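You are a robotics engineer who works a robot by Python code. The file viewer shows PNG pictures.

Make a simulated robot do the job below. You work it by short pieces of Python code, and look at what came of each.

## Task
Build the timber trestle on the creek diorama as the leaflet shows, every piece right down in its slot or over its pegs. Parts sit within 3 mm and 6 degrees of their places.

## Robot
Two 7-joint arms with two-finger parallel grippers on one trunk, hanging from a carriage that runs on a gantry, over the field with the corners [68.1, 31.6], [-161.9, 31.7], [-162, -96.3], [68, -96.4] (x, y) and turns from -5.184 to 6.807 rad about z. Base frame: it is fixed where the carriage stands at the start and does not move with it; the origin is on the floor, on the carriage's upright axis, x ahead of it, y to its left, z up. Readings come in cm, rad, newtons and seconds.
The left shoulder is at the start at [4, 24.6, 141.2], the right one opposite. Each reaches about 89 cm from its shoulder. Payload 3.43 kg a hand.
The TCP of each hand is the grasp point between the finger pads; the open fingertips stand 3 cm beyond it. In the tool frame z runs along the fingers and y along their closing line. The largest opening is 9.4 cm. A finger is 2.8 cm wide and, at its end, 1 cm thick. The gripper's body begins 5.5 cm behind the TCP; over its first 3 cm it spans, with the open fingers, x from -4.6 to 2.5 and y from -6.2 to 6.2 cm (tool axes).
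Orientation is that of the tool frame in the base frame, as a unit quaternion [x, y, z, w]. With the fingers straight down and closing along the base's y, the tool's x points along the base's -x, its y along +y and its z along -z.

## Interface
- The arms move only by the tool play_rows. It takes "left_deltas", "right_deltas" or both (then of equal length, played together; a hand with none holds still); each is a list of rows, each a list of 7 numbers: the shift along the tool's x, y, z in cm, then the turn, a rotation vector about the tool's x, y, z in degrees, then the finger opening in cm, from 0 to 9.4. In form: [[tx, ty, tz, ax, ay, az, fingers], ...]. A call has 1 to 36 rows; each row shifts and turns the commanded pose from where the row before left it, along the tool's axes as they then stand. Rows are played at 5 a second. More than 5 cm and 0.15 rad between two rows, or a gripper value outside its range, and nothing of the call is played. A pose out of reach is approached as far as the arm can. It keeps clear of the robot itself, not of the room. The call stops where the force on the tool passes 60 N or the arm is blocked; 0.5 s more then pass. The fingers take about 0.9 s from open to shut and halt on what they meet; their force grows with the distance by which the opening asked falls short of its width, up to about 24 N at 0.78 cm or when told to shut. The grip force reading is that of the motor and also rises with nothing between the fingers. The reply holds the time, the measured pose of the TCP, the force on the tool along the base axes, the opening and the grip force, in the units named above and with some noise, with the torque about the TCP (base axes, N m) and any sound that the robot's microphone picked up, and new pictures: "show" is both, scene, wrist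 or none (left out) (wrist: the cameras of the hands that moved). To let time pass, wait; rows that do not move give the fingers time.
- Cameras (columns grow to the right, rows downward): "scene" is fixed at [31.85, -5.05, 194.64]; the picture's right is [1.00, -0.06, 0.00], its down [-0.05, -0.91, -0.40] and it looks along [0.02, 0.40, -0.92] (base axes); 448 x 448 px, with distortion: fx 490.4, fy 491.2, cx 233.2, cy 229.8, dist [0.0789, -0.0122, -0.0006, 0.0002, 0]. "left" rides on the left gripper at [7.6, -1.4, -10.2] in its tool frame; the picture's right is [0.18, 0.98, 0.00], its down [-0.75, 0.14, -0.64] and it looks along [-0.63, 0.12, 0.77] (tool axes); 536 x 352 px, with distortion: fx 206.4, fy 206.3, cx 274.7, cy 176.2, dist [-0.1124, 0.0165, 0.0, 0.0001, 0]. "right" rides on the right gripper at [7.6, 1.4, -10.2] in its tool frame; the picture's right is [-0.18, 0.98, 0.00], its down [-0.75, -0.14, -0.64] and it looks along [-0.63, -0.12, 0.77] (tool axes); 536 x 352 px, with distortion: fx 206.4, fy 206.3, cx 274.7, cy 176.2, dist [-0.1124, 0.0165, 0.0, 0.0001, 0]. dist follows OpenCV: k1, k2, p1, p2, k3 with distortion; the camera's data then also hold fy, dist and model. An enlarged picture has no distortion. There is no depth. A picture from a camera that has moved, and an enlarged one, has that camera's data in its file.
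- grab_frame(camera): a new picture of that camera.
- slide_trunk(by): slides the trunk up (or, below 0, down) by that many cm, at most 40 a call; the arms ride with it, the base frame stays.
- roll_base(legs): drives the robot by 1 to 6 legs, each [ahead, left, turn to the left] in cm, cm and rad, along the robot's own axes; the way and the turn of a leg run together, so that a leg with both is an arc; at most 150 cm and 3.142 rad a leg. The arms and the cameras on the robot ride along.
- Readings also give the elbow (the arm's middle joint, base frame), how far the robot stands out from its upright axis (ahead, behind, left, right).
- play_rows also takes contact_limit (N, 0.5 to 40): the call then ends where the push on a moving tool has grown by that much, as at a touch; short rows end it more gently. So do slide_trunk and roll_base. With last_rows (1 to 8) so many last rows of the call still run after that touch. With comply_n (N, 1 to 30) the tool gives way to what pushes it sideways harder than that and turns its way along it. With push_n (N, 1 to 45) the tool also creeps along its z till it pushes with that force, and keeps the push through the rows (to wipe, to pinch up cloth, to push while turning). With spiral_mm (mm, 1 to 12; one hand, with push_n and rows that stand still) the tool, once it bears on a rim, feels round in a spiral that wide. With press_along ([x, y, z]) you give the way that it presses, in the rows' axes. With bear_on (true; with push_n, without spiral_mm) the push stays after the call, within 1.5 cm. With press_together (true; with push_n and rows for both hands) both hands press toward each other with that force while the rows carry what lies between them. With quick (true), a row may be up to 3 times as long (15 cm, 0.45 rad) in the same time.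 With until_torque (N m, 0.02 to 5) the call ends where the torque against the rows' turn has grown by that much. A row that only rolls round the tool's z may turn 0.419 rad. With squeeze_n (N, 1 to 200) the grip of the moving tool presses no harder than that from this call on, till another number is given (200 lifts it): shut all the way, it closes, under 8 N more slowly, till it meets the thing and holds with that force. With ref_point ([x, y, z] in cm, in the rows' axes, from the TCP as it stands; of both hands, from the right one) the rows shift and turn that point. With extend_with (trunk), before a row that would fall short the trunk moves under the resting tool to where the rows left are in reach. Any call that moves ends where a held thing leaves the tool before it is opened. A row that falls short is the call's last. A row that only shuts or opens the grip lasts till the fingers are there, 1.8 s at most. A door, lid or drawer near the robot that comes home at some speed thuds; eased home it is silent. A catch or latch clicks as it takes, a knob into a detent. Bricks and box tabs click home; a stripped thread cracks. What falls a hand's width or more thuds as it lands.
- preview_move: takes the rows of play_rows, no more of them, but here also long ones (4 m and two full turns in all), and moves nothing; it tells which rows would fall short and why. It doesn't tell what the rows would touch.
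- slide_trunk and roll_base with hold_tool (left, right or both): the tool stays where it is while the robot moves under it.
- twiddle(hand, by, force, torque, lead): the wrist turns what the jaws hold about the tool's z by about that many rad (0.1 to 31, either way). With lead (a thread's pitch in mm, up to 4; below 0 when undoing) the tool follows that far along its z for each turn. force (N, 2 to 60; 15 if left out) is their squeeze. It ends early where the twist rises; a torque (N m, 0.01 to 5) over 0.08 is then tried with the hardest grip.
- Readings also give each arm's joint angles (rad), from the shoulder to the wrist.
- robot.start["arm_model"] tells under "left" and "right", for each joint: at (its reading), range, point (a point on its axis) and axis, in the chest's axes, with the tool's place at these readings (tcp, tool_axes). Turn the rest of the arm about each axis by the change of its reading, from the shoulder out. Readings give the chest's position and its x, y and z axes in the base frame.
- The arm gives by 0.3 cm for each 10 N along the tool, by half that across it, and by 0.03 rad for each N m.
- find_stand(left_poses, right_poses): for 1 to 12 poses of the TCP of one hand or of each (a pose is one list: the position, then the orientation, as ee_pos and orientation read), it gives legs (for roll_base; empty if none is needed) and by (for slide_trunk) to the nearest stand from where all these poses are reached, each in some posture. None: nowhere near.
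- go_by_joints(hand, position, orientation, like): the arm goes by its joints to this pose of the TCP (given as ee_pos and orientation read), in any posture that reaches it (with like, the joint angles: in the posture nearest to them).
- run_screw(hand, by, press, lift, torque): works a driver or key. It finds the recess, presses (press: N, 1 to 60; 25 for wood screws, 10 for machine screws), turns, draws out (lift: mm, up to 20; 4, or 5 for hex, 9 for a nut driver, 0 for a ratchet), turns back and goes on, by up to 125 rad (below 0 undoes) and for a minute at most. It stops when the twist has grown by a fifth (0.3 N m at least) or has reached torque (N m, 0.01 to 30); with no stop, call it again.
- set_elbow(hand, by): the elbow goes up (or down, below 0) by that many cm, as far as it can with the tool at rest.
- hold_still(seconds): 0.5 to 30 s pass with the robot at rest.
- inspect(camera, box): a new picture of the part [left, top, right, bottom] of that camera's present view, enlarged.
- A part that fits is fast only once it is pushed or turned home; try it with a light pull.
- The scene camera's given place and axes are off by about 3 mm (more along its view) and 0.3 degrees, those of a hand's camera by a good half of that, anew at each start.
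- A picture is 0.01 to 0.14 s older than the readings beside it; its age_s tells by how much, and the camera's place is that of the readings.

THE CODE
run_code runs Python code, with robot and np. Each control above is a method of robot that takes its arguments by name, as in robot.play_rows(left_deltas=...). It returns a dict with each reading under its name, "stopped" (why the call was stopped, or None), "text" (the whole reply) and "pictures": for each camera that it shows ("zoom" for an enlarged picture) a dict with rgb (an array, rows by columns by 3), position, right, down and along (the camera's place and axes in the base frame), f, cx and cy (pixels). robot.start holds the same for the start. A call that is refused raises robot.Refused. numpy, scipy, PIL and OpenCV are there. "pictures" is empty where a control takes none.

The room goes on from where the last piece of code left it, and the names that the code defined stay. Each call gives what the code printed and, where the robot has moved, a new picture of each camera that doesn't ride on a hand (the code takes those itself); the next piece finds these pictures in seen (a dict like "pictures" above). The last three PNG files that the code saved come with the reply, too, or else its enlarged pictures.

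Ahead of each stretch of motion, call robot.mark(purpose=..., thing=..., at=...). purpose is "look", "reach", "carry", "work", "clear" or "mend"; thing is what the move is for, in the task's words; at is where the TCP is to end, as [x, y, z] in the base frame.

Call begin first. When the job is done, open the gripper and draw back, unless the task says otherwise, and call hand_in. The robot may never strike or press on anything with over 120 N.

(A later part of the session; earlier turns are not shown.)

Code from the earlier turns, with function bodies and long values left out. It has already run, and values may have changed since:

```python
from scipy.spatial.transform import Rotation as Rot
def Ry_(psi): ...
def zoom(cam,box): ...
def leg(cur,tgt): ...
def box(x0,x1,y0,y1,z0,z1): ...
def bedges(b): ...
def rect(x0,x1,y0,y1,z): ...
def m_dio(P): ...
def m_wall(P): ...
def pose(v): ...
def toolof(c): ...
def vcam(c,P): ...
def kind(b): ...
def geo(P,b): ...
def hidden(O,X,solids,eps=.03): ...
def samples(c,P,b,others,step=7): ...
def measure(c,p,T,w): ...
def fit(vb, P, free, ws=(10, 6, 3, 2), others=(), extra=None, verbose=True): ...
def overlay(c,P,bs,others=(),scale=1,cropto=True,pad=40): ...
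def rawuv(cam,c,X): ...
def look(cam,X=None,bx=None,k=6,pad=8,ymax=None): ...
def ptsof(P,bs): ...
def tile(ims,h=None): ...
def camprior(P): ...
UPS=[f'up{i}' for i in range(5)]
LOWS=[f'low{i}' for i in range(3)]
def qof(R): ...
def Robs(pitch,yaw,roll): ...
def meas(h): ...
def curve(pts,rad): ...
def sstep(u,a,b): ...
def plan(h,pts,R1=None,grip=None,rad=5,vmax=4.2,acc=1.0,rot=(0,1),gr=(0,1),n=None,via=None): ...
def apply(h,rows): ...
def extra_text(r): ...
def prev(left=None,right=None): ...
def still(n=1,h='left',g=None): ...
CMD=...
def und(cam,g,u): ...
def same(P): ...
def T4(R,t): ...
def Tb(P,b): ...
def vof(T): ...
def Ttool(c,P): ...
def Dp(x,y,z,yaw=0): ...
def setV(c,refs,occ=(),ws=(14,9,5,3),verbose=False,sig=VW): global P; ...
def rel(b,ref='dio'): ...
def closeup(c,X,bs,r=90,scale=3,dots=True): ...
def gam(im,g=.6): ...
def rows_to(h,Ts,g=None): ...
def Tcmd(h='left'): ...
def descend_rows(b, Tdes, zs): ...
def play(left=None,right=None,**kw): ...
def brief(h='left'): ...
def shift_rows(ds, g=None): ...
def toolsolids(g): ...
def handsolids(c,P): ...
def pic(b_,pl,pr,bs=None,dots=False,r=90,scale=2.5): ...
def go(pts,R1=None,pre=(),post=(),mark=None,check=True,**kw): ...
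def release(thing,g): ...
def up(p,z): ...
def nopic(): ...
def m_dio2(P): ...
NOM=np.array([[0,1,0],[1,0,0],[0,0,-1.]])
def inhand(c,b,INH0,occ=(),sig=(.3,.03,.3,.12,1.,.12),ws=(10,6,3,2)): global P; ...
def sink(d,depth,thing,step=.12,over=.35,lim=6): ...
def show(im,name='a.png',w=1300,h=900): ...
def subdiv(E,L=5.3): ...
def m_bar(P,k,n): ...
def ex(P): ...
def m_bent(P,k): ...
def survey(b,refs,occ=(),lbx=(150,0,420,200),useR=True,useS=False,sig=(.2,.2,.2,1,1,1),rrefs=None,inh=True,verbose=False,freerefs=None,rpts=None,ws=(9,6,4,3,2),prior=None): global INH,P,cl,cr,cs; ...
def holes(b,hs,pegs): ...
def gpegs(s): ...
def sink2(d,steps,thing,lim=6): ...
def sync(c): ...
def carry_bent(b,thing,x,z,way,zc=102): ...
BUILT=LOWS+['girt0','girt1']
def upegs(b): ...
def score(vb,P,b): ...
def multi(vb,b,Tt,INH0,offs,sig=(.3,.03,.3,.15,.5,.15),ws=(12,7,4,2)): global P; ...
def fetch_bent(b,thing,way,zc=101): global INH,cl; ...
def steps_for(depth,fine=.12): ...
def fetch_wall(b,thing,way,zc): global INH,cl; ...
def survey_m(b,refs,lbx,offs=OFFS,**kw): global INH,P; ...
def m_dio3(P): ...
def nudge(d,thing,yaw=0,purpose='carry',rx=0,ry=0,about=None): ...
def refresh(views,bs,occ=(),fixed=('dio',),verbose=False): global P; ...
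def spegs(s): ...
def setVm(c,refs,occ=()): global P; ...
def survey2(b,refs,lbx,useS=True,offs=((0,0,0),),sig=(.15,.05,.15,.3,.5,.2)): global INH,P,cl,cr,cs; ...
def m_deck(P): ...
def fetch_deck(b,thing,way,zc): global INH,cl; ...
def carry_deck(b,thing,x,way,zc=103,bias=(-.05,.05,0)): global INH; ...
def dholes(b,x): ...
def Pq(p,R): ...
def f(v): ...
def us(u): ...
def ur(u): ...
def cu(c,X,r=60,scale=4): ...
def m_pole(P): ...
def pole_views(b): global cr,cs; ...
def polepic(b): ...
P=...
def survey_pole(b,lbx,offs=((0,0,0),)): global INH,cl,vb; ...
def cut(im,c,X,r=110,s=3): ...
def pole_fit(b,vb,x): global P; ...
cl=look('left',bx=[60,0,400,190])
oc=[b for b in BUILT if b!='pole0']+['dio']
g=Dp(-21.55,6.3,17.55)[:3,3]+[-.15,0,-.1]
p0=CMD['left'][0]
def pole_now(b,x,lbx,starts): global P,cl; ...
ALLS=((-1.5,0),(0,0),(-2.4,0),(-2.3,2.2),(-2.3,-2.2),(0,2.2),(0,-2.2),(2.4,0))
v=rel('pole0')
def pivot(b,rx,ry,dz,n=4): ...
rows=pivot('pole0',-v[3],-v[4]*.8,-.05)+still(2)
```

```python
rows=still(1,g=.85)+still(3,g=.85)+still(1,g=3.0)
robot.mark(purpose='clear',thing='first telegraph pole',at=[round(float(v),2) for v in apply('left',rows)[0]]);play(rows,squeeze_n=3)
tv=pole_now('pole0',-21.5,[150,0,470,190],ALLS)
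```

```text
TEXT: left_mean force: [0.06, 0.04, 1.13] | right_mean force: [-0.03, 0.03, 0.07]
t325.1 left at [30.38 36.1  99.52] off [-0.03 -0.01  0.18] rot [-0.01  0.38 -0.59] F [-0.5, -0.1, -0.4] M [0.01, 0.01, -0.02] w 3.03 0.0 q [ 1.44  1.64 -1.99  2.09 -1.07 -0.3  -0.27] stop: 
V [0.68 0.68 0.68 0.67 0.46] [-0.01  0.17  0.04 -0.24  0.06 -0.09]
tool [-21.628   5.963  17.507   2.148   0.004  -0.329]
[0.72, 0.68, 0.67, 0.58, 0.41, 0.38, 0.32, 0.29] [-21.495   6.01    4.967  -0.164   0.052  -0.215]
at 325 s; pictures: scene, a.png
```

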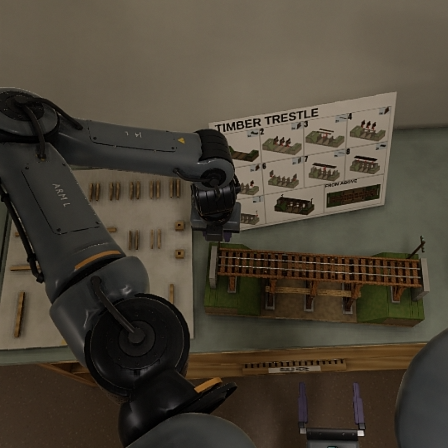

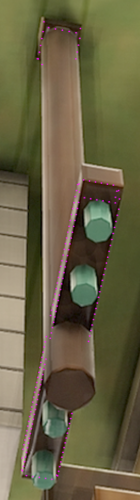

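```python
p0=CMD['left'][0]
go([up(p0,106),(12,41,106)],Ry_(-90),grip=9.4,gr=(.35,1),rad=2,rot=(.3,1),mark=('clear','timber trestle'),squeeze_n=200)
ALL=LOWS+['girt0','girt1']+UPS+['wall0','wall1','str0','str1','deck0','deck1','deck2','pole0','pole1']
cr=look('right',ptsof(P,['dio']+ALL));cs=look('scene',ptsof(P,['dio']+ALL),pad=5);setVm(cr,['dio']+ALL)
fr={b:[.1,.1,.1,.5,.5,.5] for b in ALL};fr['V'+cr['id']]=[.05]*6;fr['Escene']=[.03,.03,.03,.02,.02,.02]
for b in('pole0','pole1'): fr[b]=[.03,.03,.15,1,1,2]
for b in('wall0','wall1'): fr[b]=[.1,.1,.1,.2,.5,.5]
P=fit([(cr,['dio']+ALL),(cs,['dio']+ALL)],P,fr,ws=(6,4,3,2),verbose=False)
nom=dict(low0=(-9,0,-.7),low1=(0,0,-.7),low2=(9,0,-.7),girt0=(0,-3,6.3),girt1=(0,3,6.3),up3=(-18,0,6.92),up0=(-9,0,6.9),up1=(0,0,6.9),up2=(9,0,6.9),up4=(18,0,6.92),wall0=(-22.2,0,5.23),wall1=(22.2,0,5.23),str0=(0,1.8,12.92),str1=(0,-1.8,12.92),deck0=(-14,0,14.12),deck1=(0,0,14.12),deck2=(14,0,14.12),pole0=(-21.5,6,4.95),pole1=(21.5,6,4.95))
for b in ALL:
    v=rel(b);print('%-6s off mm'%b,((v[:3]-nom[b])*10).round(1),'deg',np.r_[v[3:5],(v[5]+90)%180-90].round(1),'fit %.2f'%score([(cr,ALL+['dio']),(cs,ALL+['dio'])],P,b))
show(cs['rgb'],w=1500);show(cr['rgb'],'b.png',w=1800)
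```

```text
t327.6 left at [ 12.1   41.25 106.28] off [0.1  0.25 0.28] rot [ 0.24  0.08 -0.32] F [-0.7, 0.9, -0.6] M [0.02, -0.01, -0.01] w 9.21 0.1 q [ 1.42  2.14 -1.79  1.99 -1.22 -0.07 -0.72] stop: 
V [0.67 0.67 0.46 0.28 0.26] [-0.11 -0.04 -0.1  -0.14 -0.04 -0.04]
low0   off mm [ 0.1 -0.   0. ] deg [-0.2 -0.1  0.1] fit 0.66
low1   off mm [ 0.  -0.5 -0.1] deg [-0.5 -0.   0. ] fit 0.78
low2   off mm [ 0.1 -0.9  0. ] deg [-0.4  0.  -0.1] fit 0.73
girt0  off mm [ 0.3 -0.1  0.2] deg [-0.2 -0.   0. ] fit 0.81
girt1  off mm [-0.1 -0.   0.2] deg [ 0.1 -0.1 -0.2] fit 0.68
up0    off mm [-0.1 -0.2  0.1] deg [-0.1 -0.1  0.1] fit 0.79
up1    off mm [-0.2 -0.1  0.1] deg [-0.1 -0.   0.1] fit 0.80
up2    off mm [ 0.3 -0.5  0.3] deg [-0.1 -0.1  0. ] fit 0.79
up3    off mm [ 0.2 -0.2  0.1] deg [-0.1 -0.1  0.2] fit 0.83
up4    off mm [ 0.4 -0.3  0.2] deg [-0.1 -0.  -0.2] fit 0.76
wall0  off mm [ 0.2  0.4 -0.6] deg [-0.  -0.1  0.2] fit 0.84
wall1  off mm [-0.4 -0.4  0.2] deg [-0. -0.  0.] fit 0.84
str0   off mm [-0.7 -0.3  0.2] deg [-0.1  0.   0.1] fit 0.65
str1   off mm [-0.7 -0.5  0.2] deg [-0. -0.  0.] fit 0.66
deck0  off mm [-0.7 -0.   0.1] deg [-0.1 -0.  -0.1] fit 0.81
deck1  off mm [ 0.3 -0.9  0.1] deg [ 0.2  0.  -0.3] fit 0.79
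deck2  off mm [-0.7 -0.8  0.2] deg [ 0.2  0.  -0.3] fit 0.81
pole0  off mm [0.1 0.2 0.3] deg [-0.2 -0.1 -1.2] fit 0.76
pole1  off mm [0.  0.1 0.5] deg [-0.1  0.2  0.8] fit 0.71
at 328 s; pictures: scene, a.png, b.png
```

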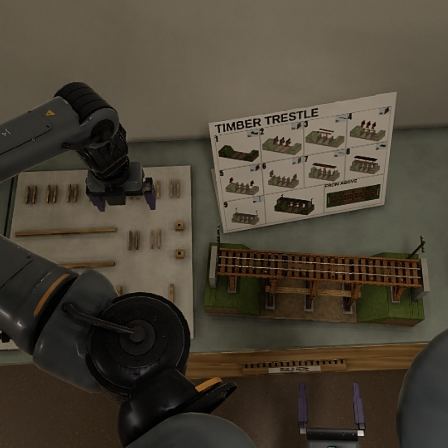

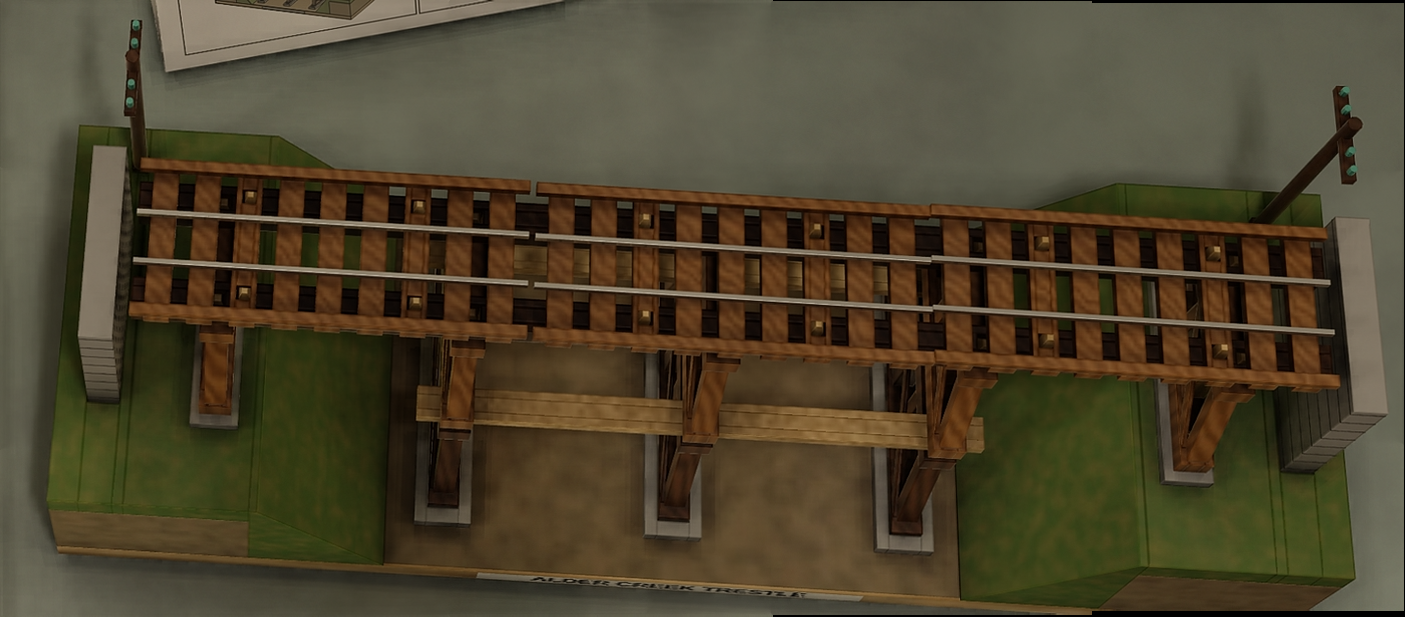

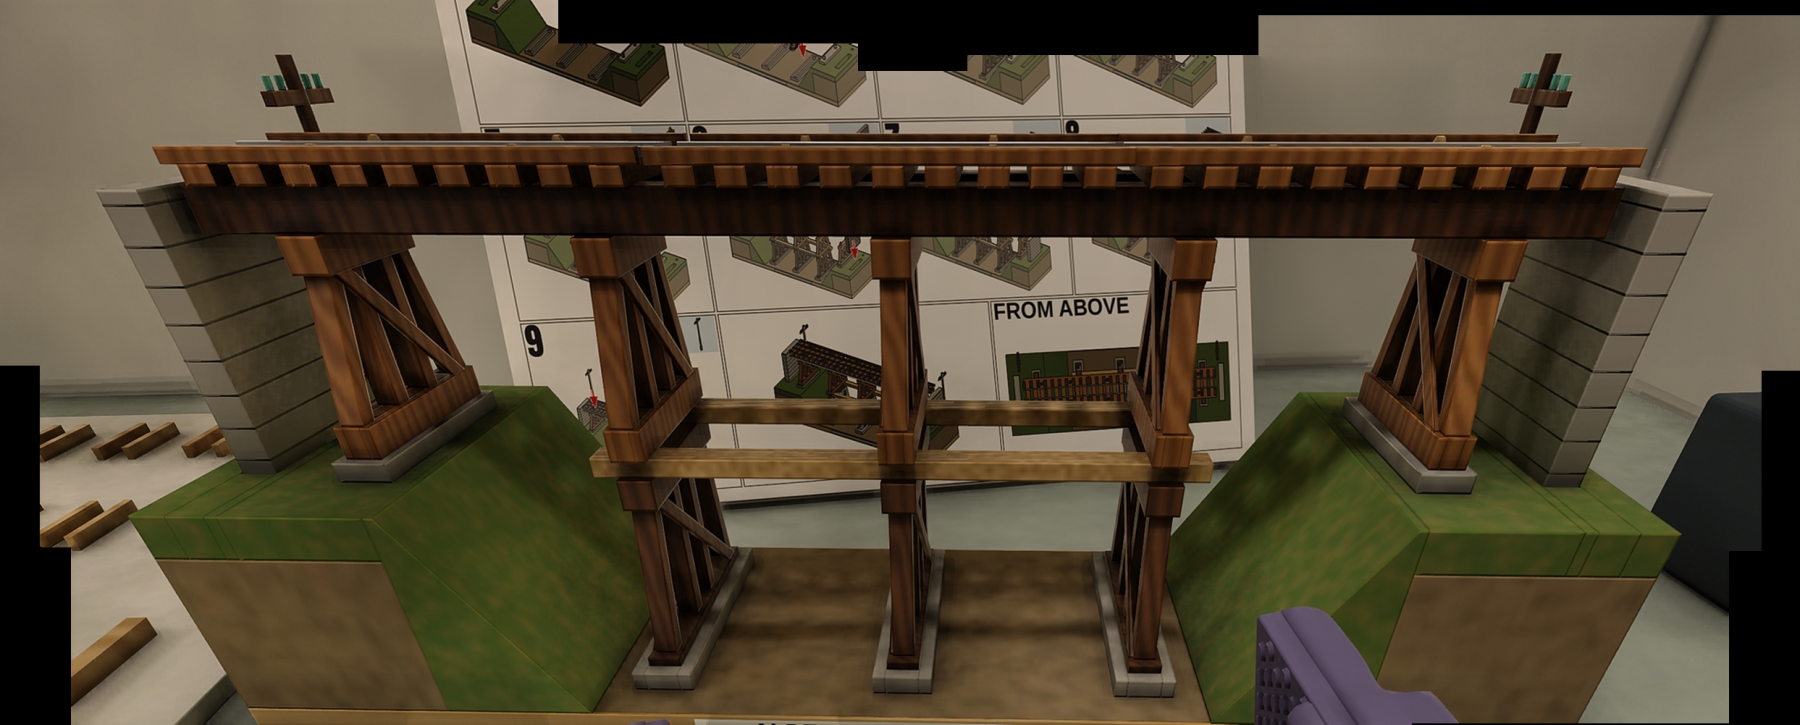

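Request:
hand_in()

```text
Handed in.
```

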